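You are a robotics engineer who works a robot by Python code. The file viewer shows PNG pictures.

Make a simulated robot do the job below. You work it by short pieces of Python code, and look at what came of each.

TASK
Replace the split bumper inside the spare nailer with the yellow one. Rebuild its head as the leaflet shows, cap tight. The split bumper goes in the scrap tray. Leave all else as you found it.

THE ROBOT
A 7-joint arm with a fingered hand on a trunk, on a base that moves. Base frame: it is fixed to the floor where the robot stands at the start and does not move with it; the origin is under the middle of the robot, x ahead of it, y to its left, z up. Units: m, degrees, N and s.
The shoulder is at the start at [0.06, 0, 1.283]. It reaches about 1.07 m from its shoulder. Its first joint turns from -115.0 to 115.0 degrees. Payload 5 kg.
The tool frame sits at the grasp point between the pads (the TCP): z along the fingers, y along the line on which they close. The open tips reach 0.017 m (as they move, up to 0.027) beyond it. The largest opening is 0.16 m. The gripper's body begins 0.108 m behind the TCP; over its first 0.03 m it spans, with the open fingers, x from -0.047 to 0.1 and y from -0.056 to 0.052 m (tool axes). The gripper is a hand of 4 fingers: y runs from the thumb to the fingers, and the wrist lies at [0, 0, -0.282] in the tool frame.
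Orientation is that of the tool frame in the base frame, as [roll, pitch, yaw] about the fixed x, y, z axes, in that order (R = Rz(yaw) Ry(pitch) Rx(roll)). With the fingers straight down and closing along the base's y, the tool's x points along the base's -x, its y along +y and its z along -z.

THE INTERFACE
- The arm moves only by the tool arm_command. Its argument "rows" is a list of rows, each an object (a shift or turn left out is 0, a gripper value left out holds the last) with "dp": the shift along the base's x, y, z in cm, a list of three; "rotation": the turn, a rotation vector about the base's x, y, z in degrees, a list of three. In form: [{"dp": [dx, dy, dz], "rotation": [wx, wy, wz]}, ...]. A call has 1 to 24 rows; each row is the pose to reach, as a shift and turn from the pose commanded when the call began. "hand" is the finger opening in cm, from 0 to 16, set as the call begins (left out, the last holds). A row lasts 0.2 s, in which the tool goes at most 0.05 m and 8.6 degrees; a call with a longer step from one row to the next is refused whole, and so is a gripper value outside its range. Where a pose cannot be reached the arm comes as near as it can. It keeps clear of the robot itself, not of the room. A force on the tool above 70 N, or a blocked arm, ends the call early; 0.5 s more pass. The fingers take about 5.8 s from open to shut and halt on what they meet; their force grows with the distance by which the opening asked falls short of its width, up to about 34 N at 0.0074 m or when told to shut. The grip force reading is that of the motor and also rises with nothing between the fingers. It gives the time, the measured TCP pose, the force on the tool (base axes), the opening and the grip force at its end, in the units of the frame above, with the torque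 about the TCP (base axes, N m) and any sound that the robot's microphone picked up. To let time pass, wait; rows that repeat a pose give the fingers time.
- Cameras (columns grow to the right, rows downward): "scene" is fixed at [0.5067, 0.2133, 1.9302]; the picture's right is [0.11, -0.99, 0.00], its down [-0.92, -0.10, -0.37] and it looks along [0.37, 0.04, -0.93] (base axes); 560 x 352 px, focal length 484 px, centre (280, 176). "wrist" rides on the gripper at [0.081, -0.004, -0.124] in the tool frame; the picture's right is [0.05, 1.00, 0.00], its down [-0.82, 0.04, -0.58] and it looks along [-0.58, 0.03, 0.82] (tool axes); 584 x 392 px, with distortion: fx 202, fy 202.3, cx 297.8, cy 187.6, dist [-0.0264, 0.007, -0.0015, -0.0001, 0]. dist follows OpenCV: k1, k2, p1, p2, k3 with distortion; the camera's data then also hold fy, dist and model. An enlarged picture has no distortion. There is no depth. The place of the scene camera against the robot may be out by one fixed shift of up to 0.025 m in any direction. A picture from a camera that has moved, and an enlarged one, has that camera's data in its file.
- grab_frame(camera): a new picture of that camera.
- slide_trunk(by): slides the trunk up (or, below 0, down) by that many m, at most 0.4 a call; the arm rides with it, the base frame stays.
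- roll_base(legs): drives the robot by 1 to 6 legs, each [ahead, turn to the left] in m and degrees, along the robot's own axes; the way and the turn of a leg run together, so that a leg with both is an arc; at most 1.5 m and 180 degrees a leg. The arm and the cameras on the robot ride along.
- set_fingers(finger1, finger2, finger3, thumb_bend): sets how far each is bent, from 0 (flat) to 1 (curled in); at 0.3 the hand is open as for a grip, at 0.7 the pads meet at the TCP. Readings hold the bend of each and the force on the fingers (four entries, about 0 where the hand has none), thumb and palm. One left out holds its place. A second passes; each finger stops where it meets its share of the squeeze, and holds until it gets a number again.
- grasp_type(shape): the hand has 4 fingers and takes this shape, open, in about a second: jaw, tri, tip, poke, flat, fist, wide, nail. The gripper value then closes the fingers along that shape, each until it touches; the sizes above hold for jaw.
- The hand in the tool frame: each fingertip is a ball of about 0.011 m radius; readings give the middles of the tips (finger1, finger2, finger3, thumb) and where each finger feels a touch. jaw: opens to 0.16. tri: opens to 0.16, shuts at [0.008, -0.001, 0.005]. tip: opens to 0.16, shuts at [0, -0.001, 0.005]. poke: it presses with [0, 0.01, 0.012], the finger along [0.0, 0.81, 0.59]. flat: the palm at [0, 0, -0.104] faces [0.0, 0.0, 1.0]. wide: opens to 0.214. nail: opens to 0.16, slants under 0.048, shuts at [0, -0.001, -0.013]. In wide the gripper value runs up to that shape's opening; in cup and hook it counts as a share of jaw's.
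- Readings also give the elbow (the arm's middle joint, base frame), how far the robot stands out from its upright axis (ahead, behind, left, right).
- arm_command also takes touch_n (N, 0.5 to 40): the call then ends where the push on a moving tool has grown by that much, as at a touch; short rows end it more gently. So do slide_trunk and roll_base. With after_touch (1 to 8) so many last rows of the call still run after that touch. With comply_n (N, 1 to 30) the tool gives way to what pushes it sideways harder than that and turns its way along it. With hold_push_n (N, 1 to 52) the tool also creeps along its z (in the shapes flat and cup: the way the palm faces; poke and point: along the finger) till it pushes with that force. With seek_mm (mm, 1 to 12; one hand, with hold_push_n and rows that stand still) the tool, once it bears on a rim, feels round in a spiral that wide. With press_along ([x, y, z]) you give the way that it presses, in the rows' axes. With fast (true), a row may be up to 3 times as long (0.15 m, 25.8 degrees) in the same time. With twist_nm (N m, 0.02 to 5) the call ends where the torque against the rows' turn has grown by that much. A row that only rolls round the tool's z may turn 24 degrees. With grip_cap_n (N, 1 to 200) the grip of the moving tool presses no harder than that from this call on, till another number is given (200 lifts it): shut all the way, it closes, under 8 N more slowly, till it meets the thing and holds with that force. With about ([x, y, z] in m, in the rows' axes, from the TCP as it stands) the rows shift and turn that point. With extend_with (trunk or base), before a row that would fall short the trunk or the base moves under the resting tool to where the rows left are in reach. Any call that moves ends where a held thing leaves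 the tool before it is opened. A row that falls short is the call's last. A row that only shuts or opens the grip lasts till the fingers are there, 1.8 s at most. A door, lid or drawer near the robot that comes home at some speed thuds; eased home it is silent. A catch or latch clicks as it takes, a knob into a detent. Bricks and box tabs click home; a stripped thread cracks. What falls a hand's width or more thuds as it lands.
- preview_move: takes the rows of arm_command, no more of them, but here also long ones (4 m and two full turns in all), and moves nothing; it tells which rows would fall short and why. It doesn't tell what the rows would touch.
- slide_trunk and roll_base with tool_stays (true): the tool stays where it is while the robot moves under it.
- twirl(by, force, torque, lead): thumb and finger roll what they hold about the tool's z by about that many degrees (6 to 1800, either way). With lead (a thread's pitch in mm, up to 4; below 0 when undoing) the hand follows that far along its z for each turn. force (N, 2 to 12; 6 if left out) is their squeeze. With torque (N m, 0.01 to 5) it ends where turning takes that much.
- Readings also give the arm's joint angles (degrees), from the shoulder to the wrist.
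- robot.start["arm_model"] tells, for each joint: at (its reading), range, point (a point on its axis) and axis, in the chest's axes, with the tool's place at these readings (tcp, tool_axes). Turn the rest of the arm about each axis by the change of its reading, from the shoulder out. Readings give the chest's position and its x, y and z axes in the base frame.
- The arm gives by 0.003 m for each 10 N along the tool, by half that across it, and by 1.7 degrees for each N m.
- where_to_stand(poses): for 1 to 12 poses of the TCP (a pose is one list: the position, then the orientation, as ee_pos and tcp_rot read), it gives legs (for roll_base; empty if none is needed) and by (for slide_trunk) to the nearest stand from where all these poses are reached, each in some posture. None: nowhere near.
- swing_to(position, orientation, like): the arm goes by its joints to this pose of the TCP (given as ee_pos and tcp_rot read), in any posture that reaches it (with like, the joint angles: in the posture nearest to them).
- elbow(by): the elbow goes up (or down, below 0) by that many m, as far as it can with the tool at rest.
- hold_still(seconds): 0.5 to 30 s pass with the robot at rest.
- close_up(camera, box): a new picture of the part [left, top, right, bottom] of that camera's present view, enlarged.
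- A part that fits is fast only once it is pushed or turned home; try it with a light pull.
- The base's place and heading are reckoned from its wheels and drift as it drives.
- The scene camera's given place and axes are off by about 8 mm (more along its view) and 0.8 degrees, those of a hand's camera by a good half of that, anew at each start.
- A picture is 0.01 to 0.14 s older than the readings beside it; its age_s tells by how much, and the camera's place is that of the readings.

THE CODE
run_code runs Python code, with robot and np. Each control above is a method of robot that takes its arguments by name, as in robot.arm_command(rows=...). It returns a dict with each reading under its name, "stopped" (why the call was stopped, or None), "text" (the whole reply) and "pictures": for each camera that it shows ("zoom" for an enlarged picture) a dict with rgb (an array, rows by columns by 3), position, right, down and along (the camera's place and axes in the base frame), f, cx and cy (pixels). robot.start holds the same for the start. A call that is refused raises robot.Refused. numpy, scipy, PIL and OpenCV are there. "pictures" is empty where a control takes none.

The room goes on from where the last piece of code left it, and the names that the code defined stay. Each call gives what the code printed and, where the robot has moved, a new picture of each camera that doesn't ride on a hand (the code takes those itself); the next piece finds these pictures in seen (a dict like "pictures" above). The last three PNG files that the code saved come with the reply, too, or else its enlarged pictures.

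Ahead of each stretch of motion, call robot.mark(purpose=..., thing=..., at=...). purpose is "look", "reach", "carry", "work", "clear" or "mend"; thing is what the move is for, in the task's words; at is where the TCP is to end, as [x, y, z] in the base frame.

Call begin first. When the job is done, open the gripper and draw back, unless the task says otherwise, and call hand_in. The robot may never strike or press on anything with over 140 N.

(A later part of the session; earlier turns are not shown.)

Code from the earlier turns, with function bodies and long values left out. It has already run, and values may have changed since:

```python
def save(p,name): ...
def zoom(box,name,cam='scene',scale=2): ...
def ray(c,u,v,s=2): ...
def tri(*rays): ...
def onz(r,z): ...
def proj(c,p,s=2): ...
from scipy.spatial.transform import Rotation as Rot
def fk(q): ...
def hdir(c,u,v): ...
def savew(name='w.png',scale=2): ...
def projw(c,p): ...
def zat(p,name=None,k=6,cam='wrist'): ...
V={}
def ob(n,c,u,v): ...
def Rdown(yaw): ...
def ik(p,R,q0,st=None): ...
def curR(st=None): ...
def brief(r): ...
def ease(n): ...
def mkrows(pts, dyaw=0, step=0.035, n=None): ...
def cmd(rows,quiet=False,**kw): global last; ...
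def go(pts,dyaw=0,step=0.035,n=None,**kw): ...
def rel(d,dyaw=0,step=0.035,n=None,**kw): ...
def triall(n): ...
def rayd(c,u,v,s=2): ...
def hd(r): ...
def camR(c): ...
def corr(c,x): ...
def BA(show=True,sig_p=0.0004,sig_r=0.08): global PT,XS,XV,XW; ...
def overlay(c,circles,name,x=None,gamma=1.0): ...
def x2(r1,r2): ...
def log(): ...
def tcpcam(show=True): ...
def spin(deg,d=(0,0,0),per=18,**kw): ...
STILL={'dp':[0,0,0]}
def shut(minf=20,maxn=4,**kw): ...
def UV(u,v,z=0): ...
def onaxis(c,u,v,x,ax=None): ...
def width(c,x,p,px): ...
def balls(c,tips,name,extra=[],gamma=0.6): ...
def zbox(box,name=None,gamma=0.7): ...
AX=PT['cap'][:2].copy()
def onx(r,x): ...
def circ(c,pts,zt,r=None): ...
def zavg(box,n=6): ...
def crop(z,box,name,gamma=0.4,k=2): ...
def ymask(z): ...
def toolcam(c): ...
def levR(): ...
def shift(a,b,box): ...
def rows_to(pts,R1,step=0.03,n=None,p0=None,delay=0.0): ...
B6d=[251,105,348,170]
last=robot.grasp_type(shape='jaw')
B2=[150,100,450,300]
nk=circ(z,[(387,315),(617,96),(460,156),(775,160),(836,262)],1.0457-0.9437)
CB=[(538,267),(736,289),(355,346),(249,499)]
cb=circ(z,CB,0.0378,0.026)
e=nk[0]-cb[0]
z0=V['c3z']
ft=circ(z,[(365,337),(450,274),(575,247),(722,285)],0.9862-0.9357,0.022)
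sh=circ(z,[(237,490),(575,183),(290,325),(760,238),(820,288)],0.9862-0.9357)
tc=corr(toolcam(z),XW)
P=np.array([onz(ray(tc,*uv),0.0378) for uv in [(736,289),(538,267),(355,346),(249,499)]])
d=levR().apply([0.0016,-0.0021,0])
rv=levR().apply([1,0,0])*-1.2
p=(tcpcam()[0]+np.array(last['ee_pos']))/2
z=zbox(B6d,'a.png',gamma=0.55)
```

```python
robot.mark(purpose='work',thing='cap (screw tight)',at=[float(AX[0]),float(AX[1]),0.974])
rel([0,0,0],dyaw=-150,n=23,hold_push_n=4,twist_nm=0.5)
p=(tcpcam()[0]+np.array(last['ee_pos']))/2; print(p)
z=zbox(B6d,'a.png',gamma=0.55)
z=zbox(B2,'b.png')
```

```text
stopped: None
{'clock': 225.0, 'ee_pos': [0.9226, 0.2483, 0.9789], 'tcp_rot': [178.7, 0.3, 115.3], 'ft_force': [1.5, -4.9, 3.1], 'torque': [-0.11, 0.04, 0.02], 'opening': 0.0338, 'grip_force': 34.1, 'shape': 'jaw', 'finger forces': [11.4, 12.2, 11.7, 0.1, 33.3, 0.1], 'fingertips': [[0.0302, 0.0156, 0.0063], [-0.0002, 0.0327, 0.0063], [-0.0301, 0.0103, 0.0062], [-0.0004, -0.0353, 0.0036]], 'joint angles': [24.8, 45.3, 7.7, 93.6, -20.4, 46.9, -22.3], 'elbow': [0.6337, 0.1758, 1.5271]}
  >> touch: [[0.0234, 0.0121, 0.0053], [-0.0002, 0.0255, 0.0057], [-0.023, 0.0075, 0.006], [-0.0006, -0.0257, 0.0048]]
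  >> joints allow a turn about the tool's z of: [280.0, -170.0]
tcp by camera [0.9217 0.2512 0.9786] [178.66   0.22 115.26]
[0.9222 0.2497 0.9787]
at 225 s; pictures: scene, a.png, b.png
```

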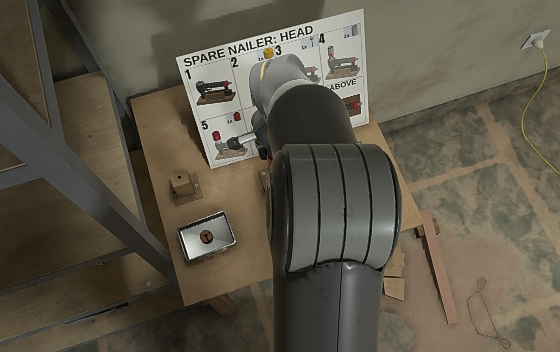

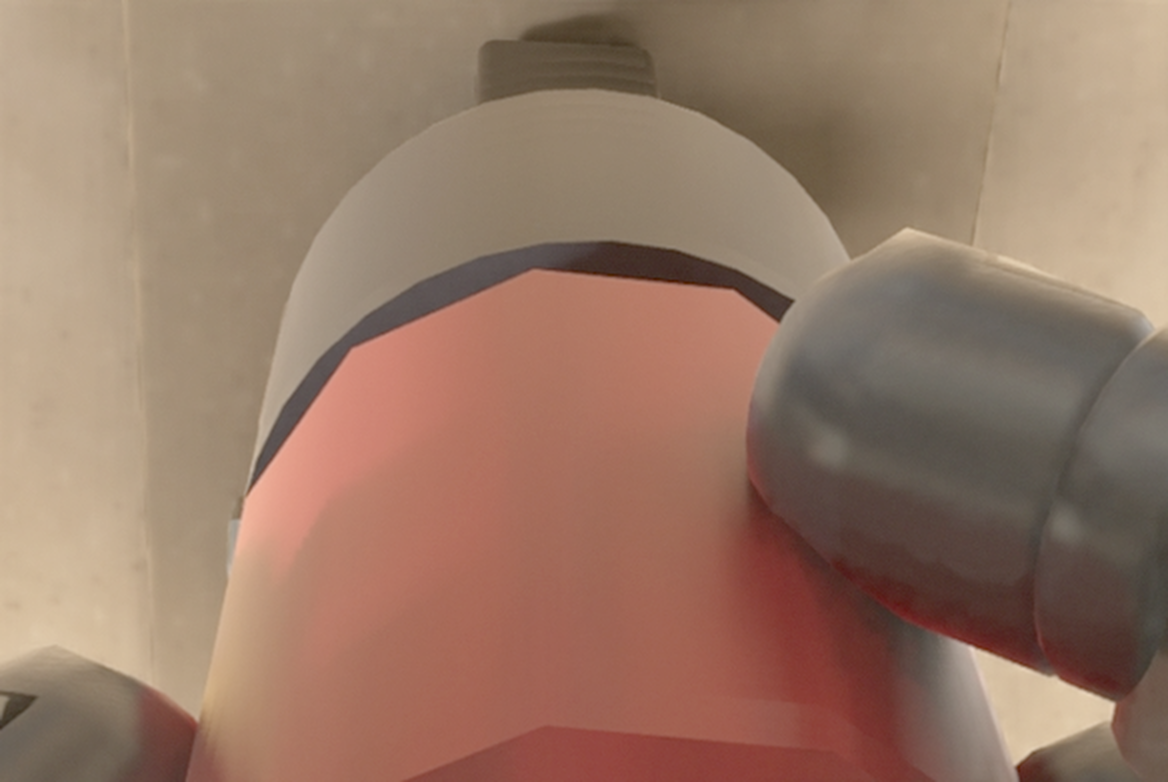

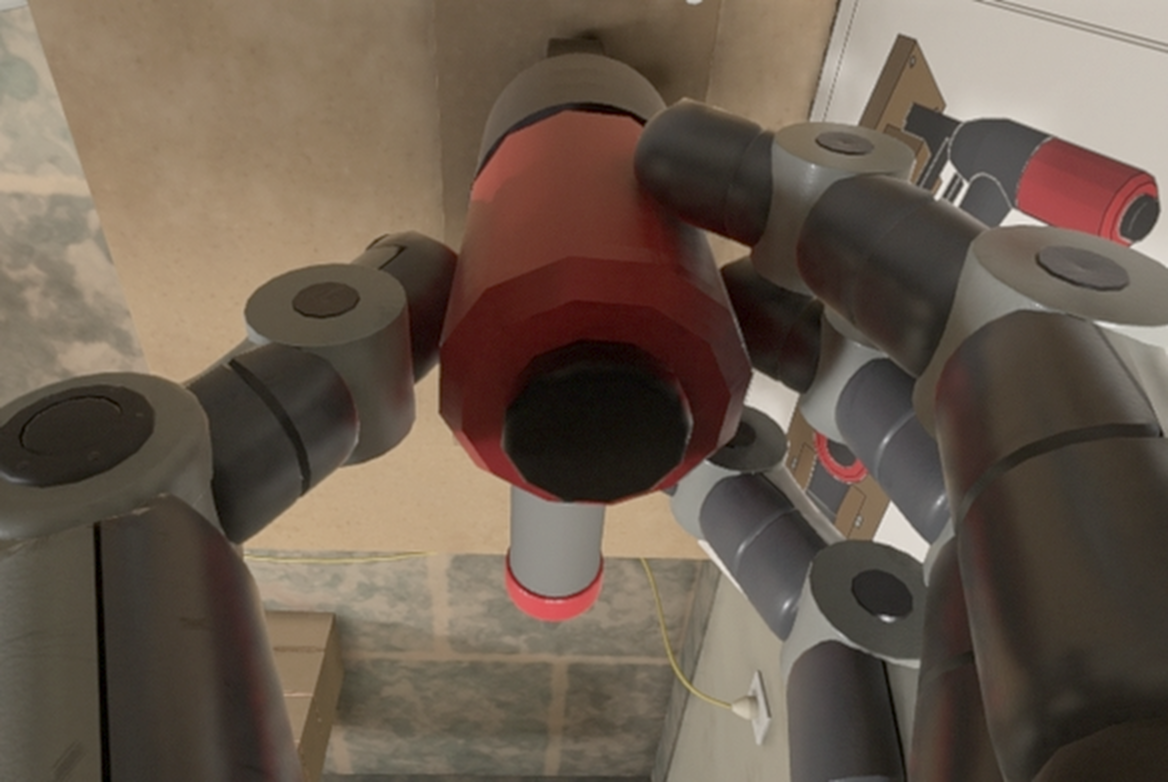

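```python
try:
    spin(-210,per=13,hold_push_n=3,twist_nm=0.6)
except robot.Refused as ex:
    print('refused',ex)
    cmd([{'rotation':[0,0,-8.5*k]} for k in range(1,25)],hold_push_n=3,twist_nm=0.6)
p=(tcpcam()[0]+np.array(last['ee_pos']))/2; print(p)
z=zbox(B6d,'a.png',gamma=0.55)
```

```text
stopped: None
{'clock': 228.8, 'ee_pos': [0.9198, 0.2524, 0.9777], 'tcp_rot': [178.8, 0.3, -94.7], 'ft_force': [-0.7, -1.1, 2.4], 'torque': [0.02, -0.06, 0.03], 'opening': 0.034, 'grip_force': 34.1, 'shape': 'jaw', 'finger forces': [13.2, 11.4, 10.2, 0.1, 32.6, 0.0], 'fingertips': [[0.0302, 0.0156, 0.0063], [-0.0002, 0.0327, 0.0063], [-0.0301, 0.0103, 0.0062], [-0.0004, -0.0353, 0.0036]], 'joint angles': [-11.5, 56.6, -45.1, 91.2, 30.3, 63.6, 145.2], 'elbow': [0.6078, 0.3468, 1.4744]}
  >> touch: [[0.0235, 0.0115, 0.0066], [0.0001, 0.0248, 0.0055], [-0.0227, 0.0069, 0.0061], [-0.001, -0.0253, 0.004]]
  >> joints allow a turn about the tool's z of: [70.0, -360.0]
tcp by camera [0.9198 0.2518 0.9784] [178.83   0.26 -94.71]
[0.9198 0.2521 0.978 ]
at 229 s; pictures: scene, a.png
```

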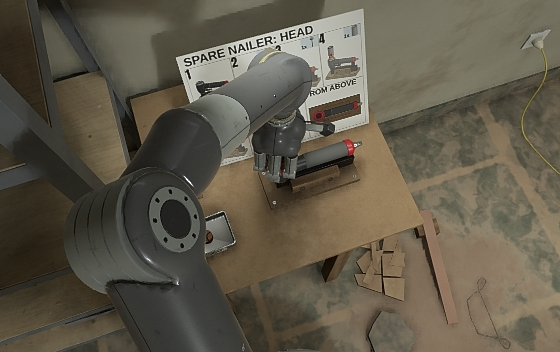

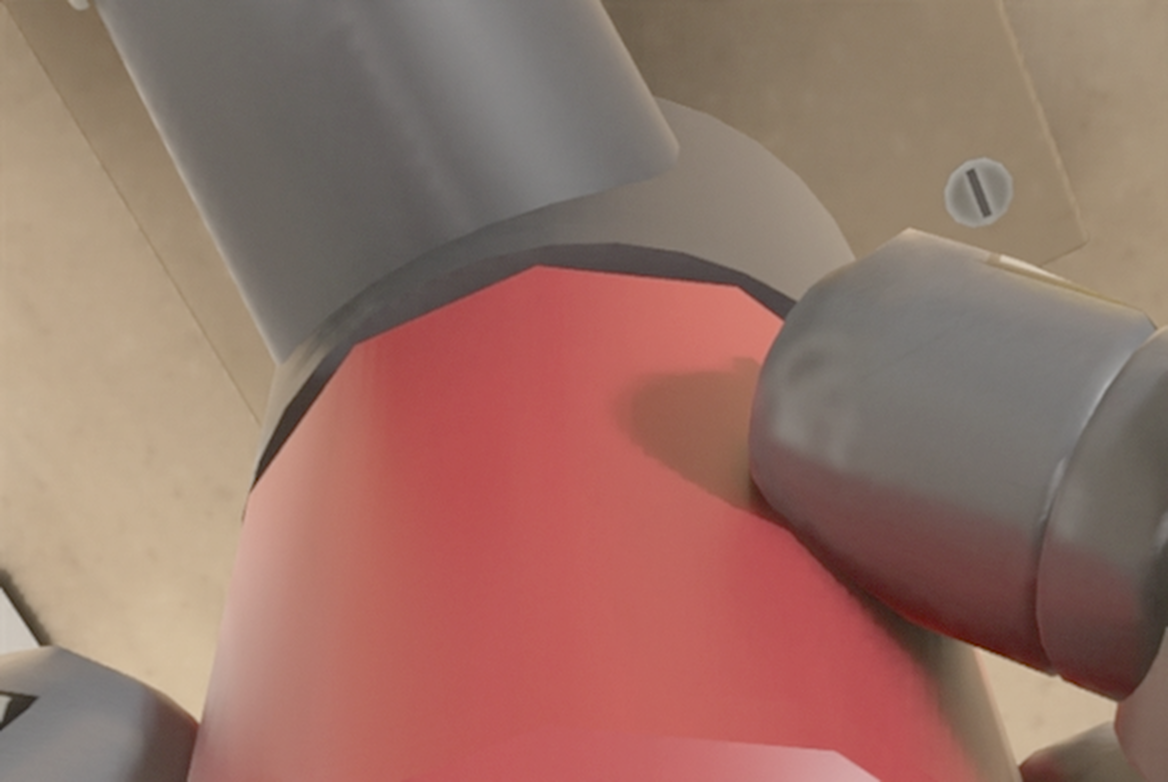

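```python
cmd([STILL],hand=7,quiet=True); print(last['opening'])
spin(360,d=(0.0002,-0.0005,0),per=17,quiet=True); print(last['stopped'],last['joint angles'],last['elbow']); tcpcam()
shut()
spin(-360,per=15,hold_push_n=3,twist_nm=0.6)
p=(tcpcam()[0]+np.array(last['ee_pos']))/2; print(p)
z=zbox(B6d,'a.png',gamma=0.55)
```

```text
0.071
None [43.4, 52.6, 35.1, 90.9, -51.8, 58.2, -157.3] [0.6568, 0.0907, 1.4937]
tcp by camera [0.9195 0.2523 0.9765] [178.63   0.01 -94.04]
   239.0 0.0349 23.8 [7.3, 7.2, 8.2, 0.0, 21.2, 0.0]
stopped: None
{'clock': 239.0, 'ee_pos': [0.9204, 0.2515, 0.9758], 'tcp_rot': [178.6, 0.0, -94.5], 'ft_force': [0.7, 0.0, -2.4], 'torque': [0.0, 0.03, -0.01], 'opening': 0.0349, 'grip_force': 23.8, 'shape': 'jaw', 'finger forces': [7.3, 7.2, 8.2, 0.0, 21.2, 0.0], 'fingertips': [[0.0294, 0.0178, 0.0059], [-0.0002, 0.0326, 0.0062], [-0.03, 0.0106, 0.0059], [-0.0006, -0.0337, 0.0024]], 'joint angles': [43.3, 52.7, 35.0, 90.7, -51.7, 58.3, -157.0], 'elbow': [0.6528, 0.0895, 1.4899]}
  >> mean force: [0.11, 0.07, 0.23]
  >> touch: [[0.0241, 0.0129, 0.0064], [0.0005, 0.0257, 0.0056], [-0.0231, 0.0073, 0.0063], [-0.0012, -0.026, 0.0038]]
  >> joints allow a turn about the tool's z of: [360.0, -20.0]
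stopped: None
{'clock': 244.8, 'ee_pos': [0.9209, 0.2513, 0.9737], 'tcp_rot': [178.7, -0.2, -94.6], 'ft_force': [0.2, -0.6, 3.3], 'torque': [0.0, 0.04, 0.04], 'opening': 0.0337, 'grip_force': 34.1, 'shape': 'jaw', 'finger forces': [12.1, 11.0, 10.7, 0.1, 31.5, 0.0], 'fingertips': [[0.0298, 0.0172, 0.0066], [-0.0002, 0.0326, 0.0062], [-0.0297, 0.0097, 0.0065], [-0.0006, -0.0337, 0.0024]], 'joint angles': [-13.4, 59.0, -48.2, 90.6, 32.7, 65.8, 143.2], 'elbow': [0.6097, 0.3599, 1.4628]}
  >> touch: [[0.0243, 0.0134, 0.005], [-0.0003, 0.0258, 0.0051], [-0.0235, 0.0074, 0.0057], [-0.0009, -0.0263, 0.004]]
  >> joints allow a turn about the tool's z of: [70.0, -360.0]
tcp by camera [0.922  0.2503 0.9731] [178.64  -0.18 -94.65]
[0.9214 0.2508 0.9734]
at 245 s; pictures: scene, a.png
```

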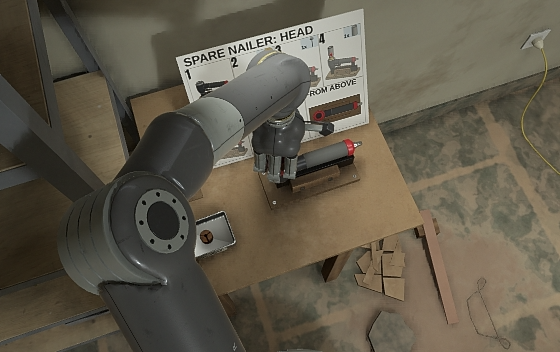

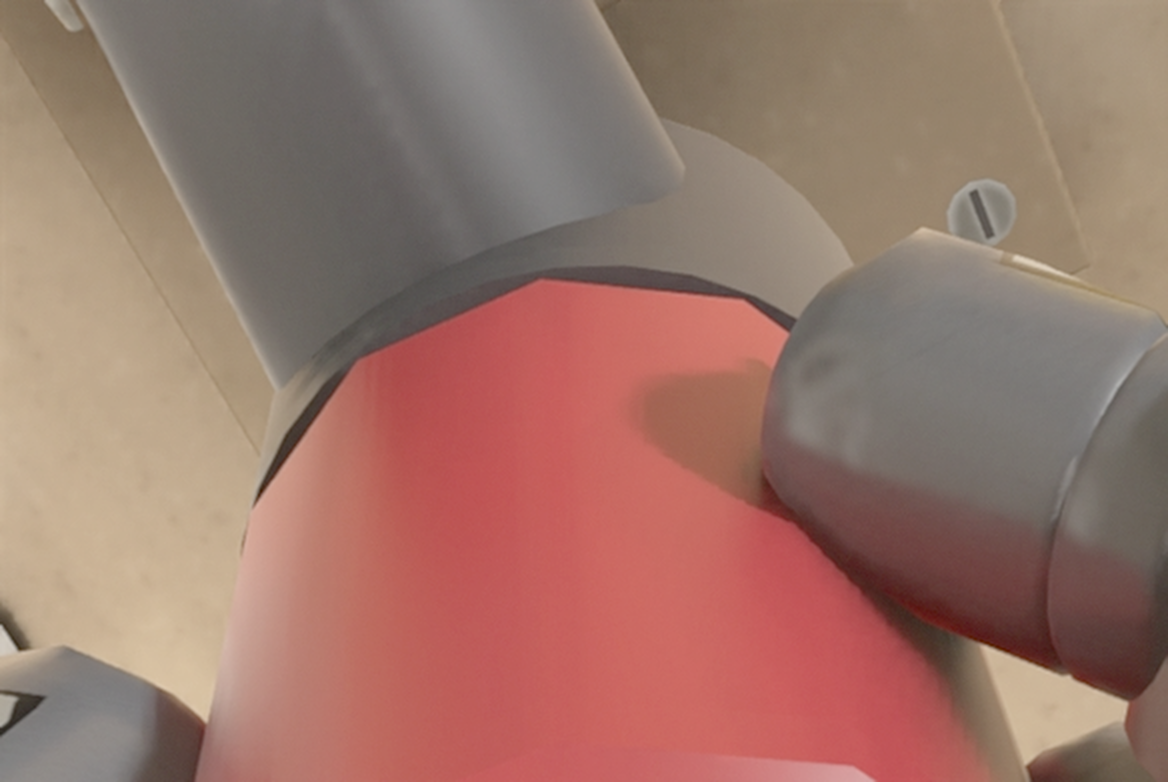

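```python
cmd([STILL],hand=7,quiet=True); print(last['opening'])
spin(360,d=(0,0,0.002),per=17,quiet=True); print(last['stopped'],last['joint angles'],last['elbow']); tcpcam()
shut()
spin(-325,per=15,hold_push_n=3,twist_nm=0.4)
p=(tcpcam()[0]+np.array(last['ee_pos']))/2; print(p)
z=zbox(B6d,'a.png',gamma=0.55); V['t0']=z
```

```text
0.0708
None [41.9, 52.3, 32.9, 90.8, -49.5, 56.9, -157.7] [0.6546, 0.0981, 1.492]
tcp by camera [0.9223 0.2531 0.9718] [178.6    0.1  -94.54]
   255.3 0.0337 34.5 [6.9, 7.9, 7.7, 0.0, 24.4, 0.1]
stopped: None
{'clock': 255.3, 'ee_pos': [0.9207, 0.2517, 0.9716], 'tcp_rot': [178.7, 0.2, -94.7], 'ft_force': [3.5, 0.4, 0.0], 'torque': [-0.04, 0.01, -0.05], 'opening': 0.0337, 'grip_force': 34.5, 'shape': 'jaw', 'finger forces': [6.9, 7.9, 7.7, 0.0, 24.4, 0.1], 'fingertips': [[0.03, 0.0201, 0.0057], [-0.0001, 0.0343, 0.007], [-0.0299, 0.0108, 0.006], [0.0005, -0.0349, 0.0043]], 'joint angles': [41.9, 52.3, 32.8, 90.7, -49.4, 56.9, -157.5], 'elbow': [0.6553, 0.095, 1.4931]}
  >> mean force: [0.6, 0.14, 0.18]
  >> touch: [[0.0238, 0.015, 0.0058], [-0.0007, 0.0253, 0.006], [-0.022, 0.0069, 0.0064], [-0.0009, -0.0247, 0.0044]]
  >> joints allow a turn about the tool's z of: [360.0, -20.0]
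stopped: None
{'clock': 260.6, 'ee_pos': [0.9207, 0.2525, 0.9692], 'tcp_rot': [178.8, 0.0, -59.7], 'ft_force': [0.2, -0.2, 3.3], 'torque': [-0.03, 0.11, 0.03], 'opening': 0.0337, 'grip_force': 33.9, 'shape': 'jaw', 'finger forces': [12.6, 12.2, 10.9, 0.0, 32.6, 0.0], 'fingertips': [[0.03, 0.0201, 0.0057], [-0.0001, 0.0343, 0.007], [-0.0298, 0.0101, 0.0061], [0.0, -0.0339, 0.0031]], 'joint angles': [-10.6, 56.4, -42.5, 90.8, 28.1, 61.3, 113.4], 'elbow': [0.6115, 0.3418, 1.4724]}
  >> touch: [[0.024, 0.015, 0.0054], [0.0002, 0.0275, 0.0062], [-0.0237, 0.0074, 0.0064], [0.0004, -0.0241, 0.0034]]
  >> joints allow a turn about the tool's z of: [100.0, -340.0]
tcp by camera [0.9208 0.2523 0.9685] [178.71  -0.07 -59.76]
[0.9208 0.2524 0.9689]
at 261 s; pictures: scene, a.png
```

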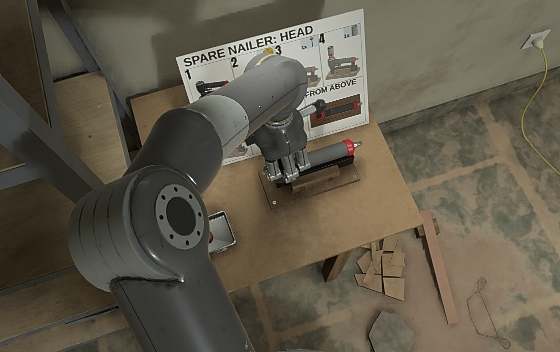

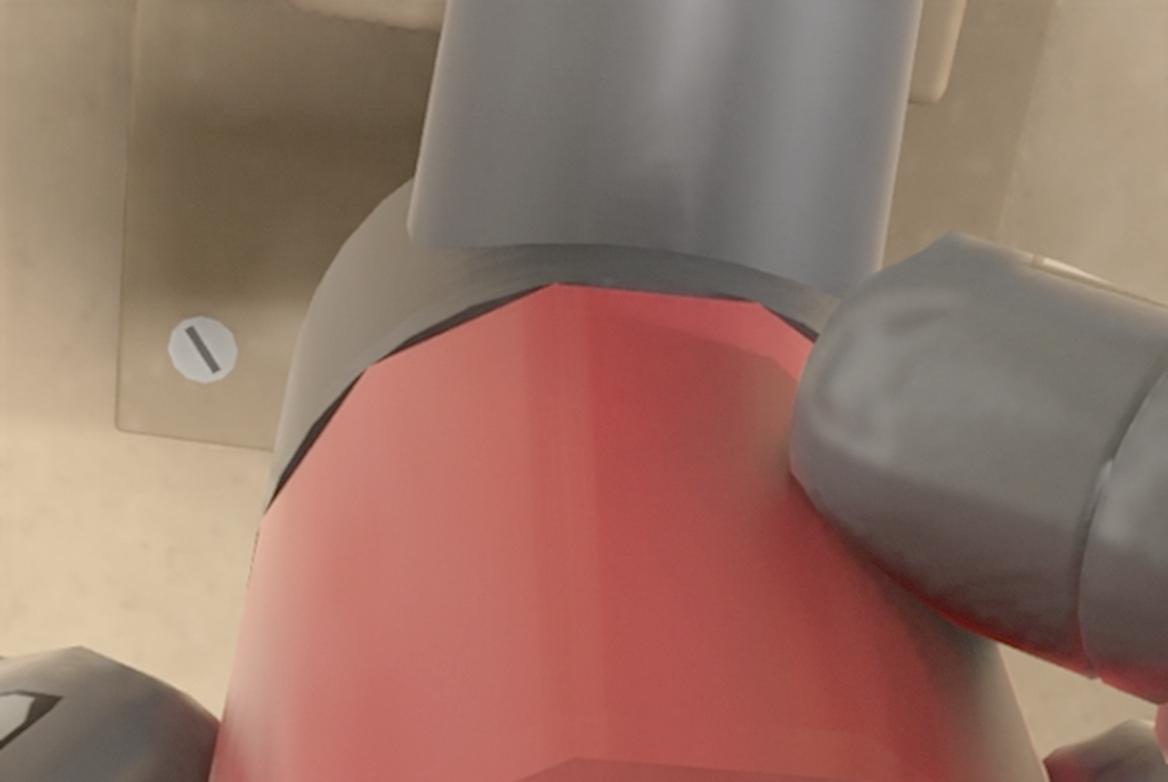

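```python
cmd([{'rotation':[0,0,-4.0*k]} for k in range(1,15)],twist_nm=0.8)
p=(tcpcam()[0]+np.array(last['ee_pos']))/2; print(p)
z=zbox(B6d,'a.png',gamma=0.55); V['t1']=z
```

```text
stopped: stopped in row 12: the torque grew by the amount asked; the commanded pose is now the measured one
{'clock': 263.3, 'ee_pos': [0.9237, 0.252, 0.9677], 'tcp_rot': [178.6, 0.0, -99.6], 'ft_force': [0.8, -1.2, 0.8], 'torque': [0.07, 0.1, 0.19], 'opening': 0.0338, 'grip_force': 34.1, 'shape': 'jaw', 'finger forces': [17.8, 12.2, 15.6, 0.1, 31.2, 0.0], 'fingertips': [[0.0297, 0.0185, 0.0048], [-0.0001, 0.0343, 0.007], [-0.0304, 0.0111, 0.0056], [0.0, -0.0339, 0.0031]], 'joint angles': [-15.0, 61.3, -51.4, 90.4, 36.0, 68.0, 145.3], 'elbow': [0.607, 0.3719, 1.4492]}
  >> touch: [[0.0238, 0.014, 0.0047], [-0.0001, 0.0256, 0.0055], [-0.0232, 0.0081, 0.0063], [0.0006, -0.0243, 0.0043]]
  >> joints allow a turn about the tool's z of: [60.0, -360.0]
  >> stopped in row 12: the torque grew by the amount asked; the commanded pose is now the measured one
tcp by camera [0.9225 0.2521 0.9684] [178.6   -0.09 -99.59]
[0.9231 0.2521 0.9681]
at 263 s; pictures: scene, a.png
```

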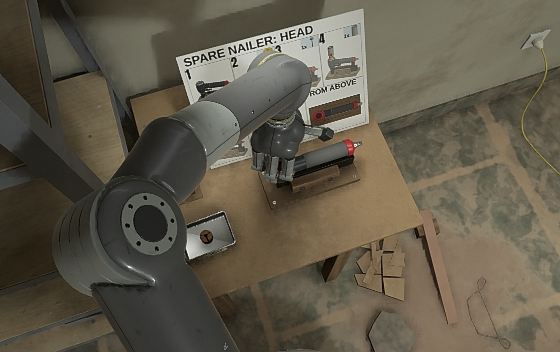

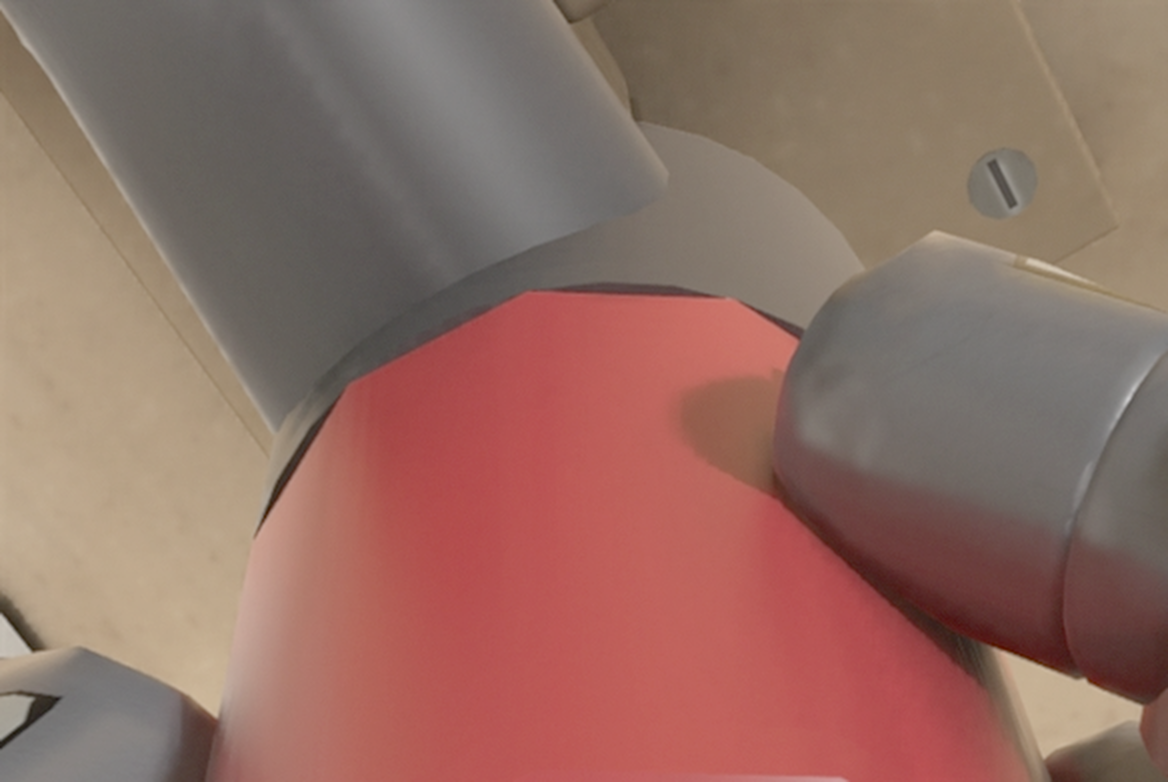

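```python
cmd([{'rotation':[0,0,-1.0*k]} for k in range(1,7)],twist_nm=0.85)
p=(tcpcam()[0]+np.array(last['ee_pos']))/2; print(p)
z=zbox(B6d,'a.png',gamma=0.55); V['t2']=z
```

```text
stopped: stopped in row 5: the torque grew by the amount asked; the commanded pose is now the measured one
{'clock': 265.2, 'ee_pos': [0.9237, 0.2519, 0.9677], 'tcp_rot': [178.4, -0.1, -100.8], 'ft_force': [0.3, -1.9, 0.1], 'torque': [0.09, 0.03, 0.58], 'opening': 0.0338, 'grip_force': 33.5, 'shape': 'jaw', 'finger forces': [21.7, 12.3, 15.0, 0.0, 31.4, 0.1], 'fingertips': [[0.0303, 0.0161, 0.0054], [-0.0001, 0.0343, 0.007], [-0.0304, 0.0111, 0.0056], [0.0, -0.0339, 0.0031]], 'joint angles': [-15.1, 61.5, -51.7, 90.3, 36.1, 68.3, 146.4], 'elbow': [0.6102, 0.3691, 1.4476]}
  >> touch: [[0.0237, 0.0138, 0.005], [0.0007, 0.0264, 0.0061], [-0.0228, 0.0079, 0.0062], [-0.0004, -0.0248, 0.0029]]
  >> joints allow a turn about the tool's z of: [60.0, -360.0]
  >> stopped in row 5: the torque grew by the amount asked; the commanded pose is now the measured one
tcp by camera [0.923  0.252  0.9695] [ 178.58   -0.19 -100.95]
[0.9234 0.252  0.9686]
at 265 s; pictures: scene, a.png
```

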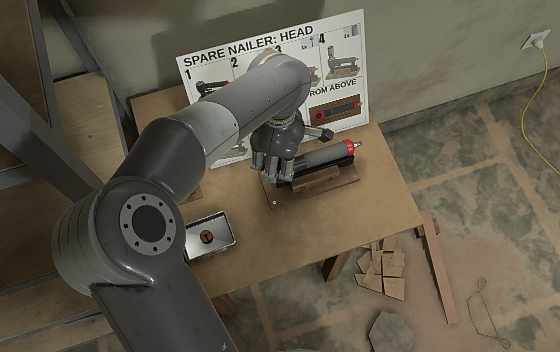

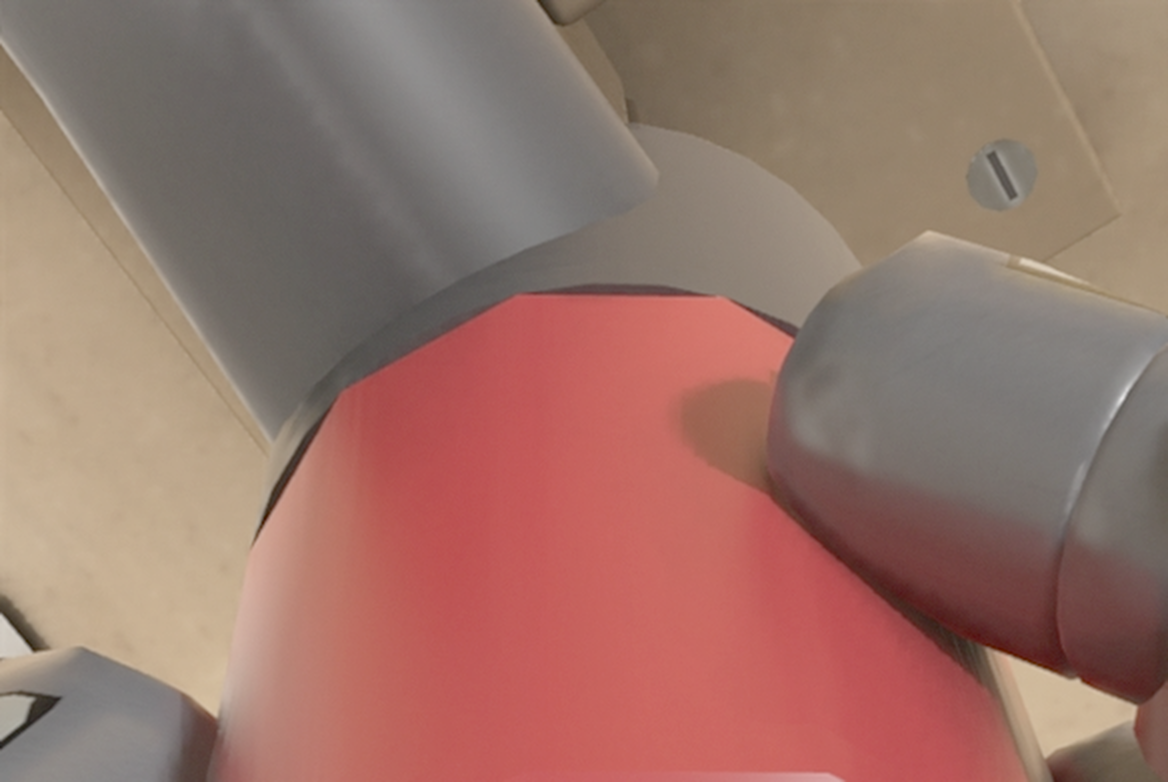

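```python
robot.mark(purpose='clear',thing='cap',at=[0.82,0.03,1.15])
cmd([STILL],hand=8,quiet=True); print(last['opening'])
cmd(mkrows(np.array([[p[0]-0.001,p[1],1.07],[0.82,0.03,1.15]])-p,40,0.035),hand=12)
za_=zoom([120,80,440,310],'a.png')
zb_=zoom([195,100,305,165],'b.png')
W=savew('c.png')
```

```text
0.0801
stopped: None
{'clock': 270.3, 'ee_pos': [0.8171, 0.0301, 1.1496], 'tcp_rot': [178.7, -0.5, -62.0], 'ft_force': [0.1, -0.1, 0.4], 'torque': [0.03, 0.01, 0.03], 'opening': 0.1181, 'grip_force': 0.1, 'shape': 'jaw', 'finger forces': [0.0, 0.0, 0.0, 0.0, 0.0, 0.0], 'fingertips': [[0.0296, 0.0697, 0.0068], [-0.0002, 0.0708, 0.0063], [-0.0298, 0.0694, 0.0058], [-0.0006, -0.0717, 0.004]], 'joint angles': [-3.4, 30.3, -57.1, 107.5, 9.3, 68.9, 96.1], 'elbow': [0.5314, 0.2329, 1.6049]}
  >> joints allow a turn about the tool's z of: [160.0, -300.0]
at 270 s; pictures: scene, a.png, b.png, c.png
```

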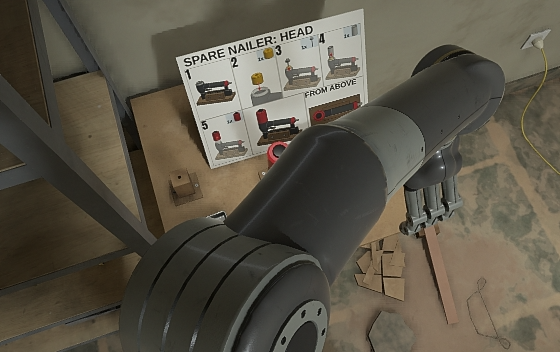

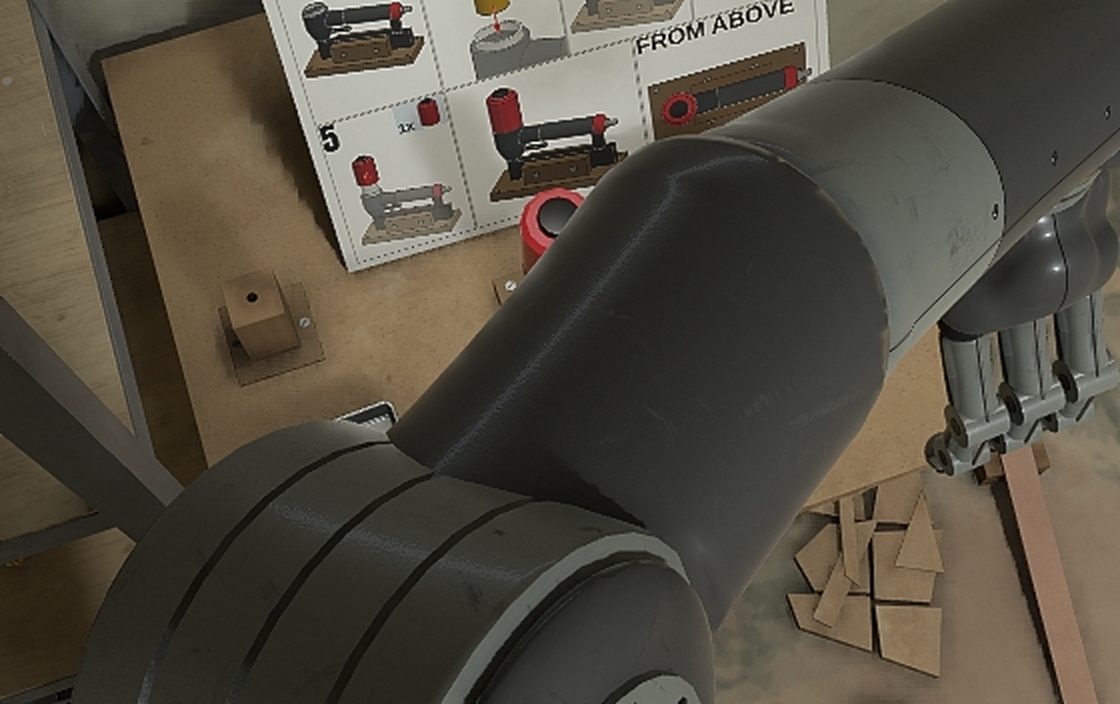

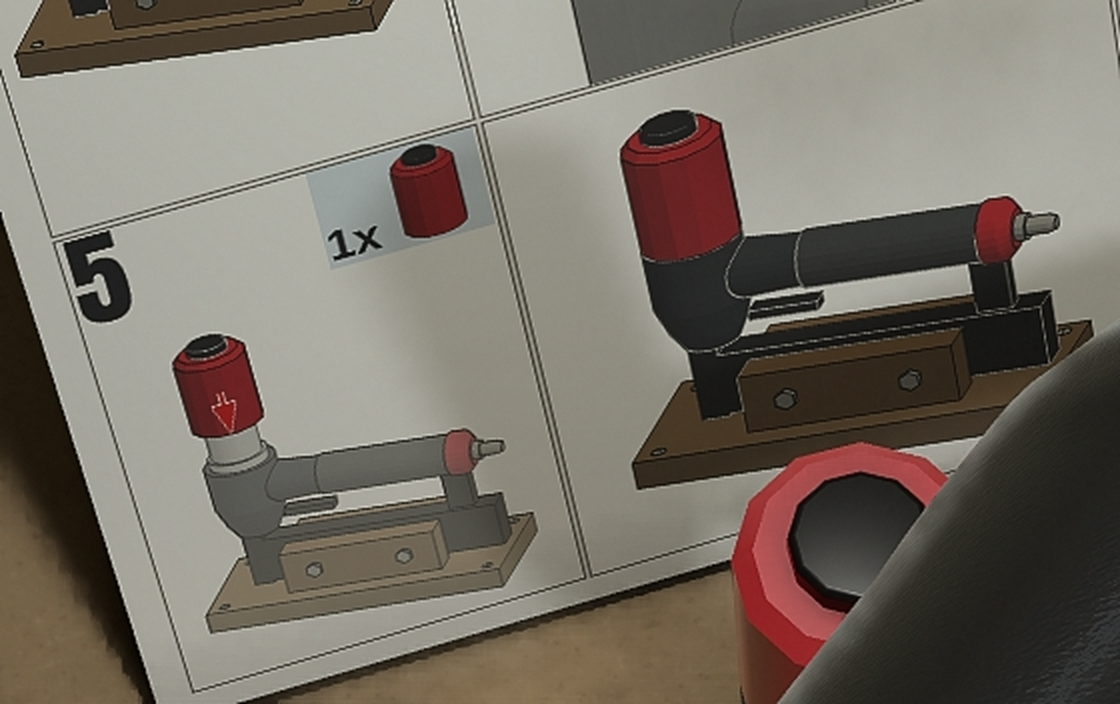

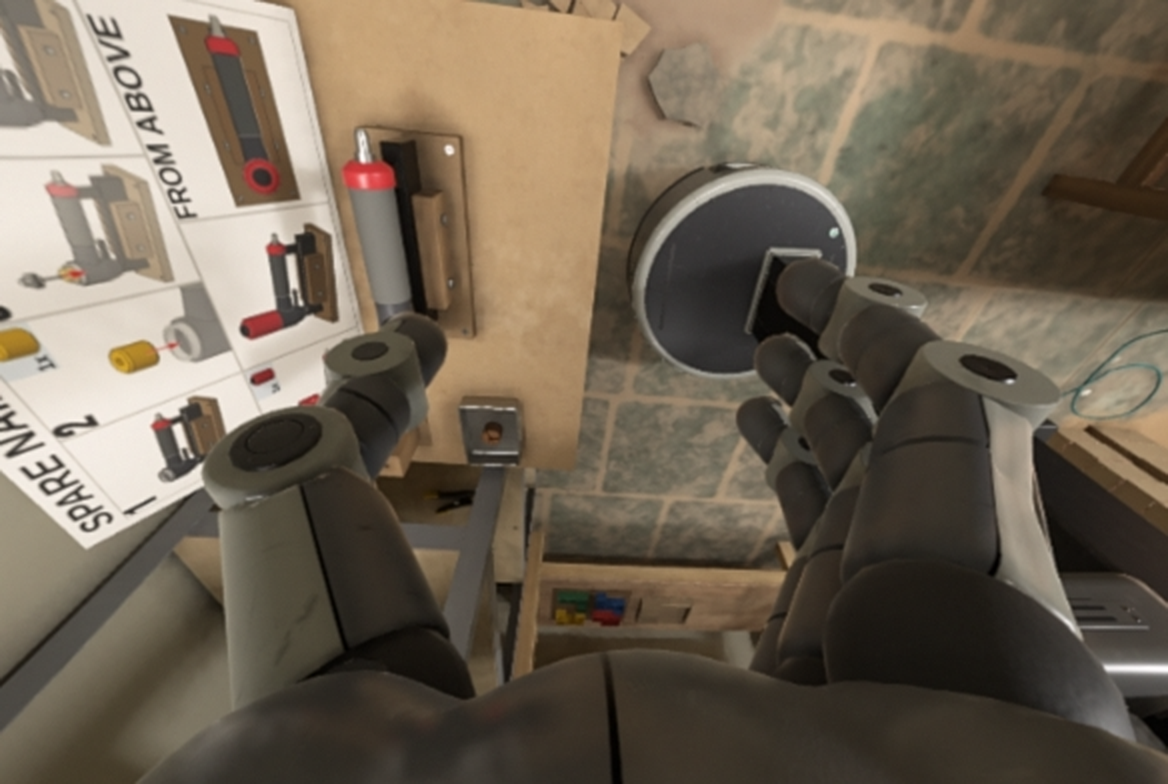

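Request:
hand_in()

```text
Handed in.
```

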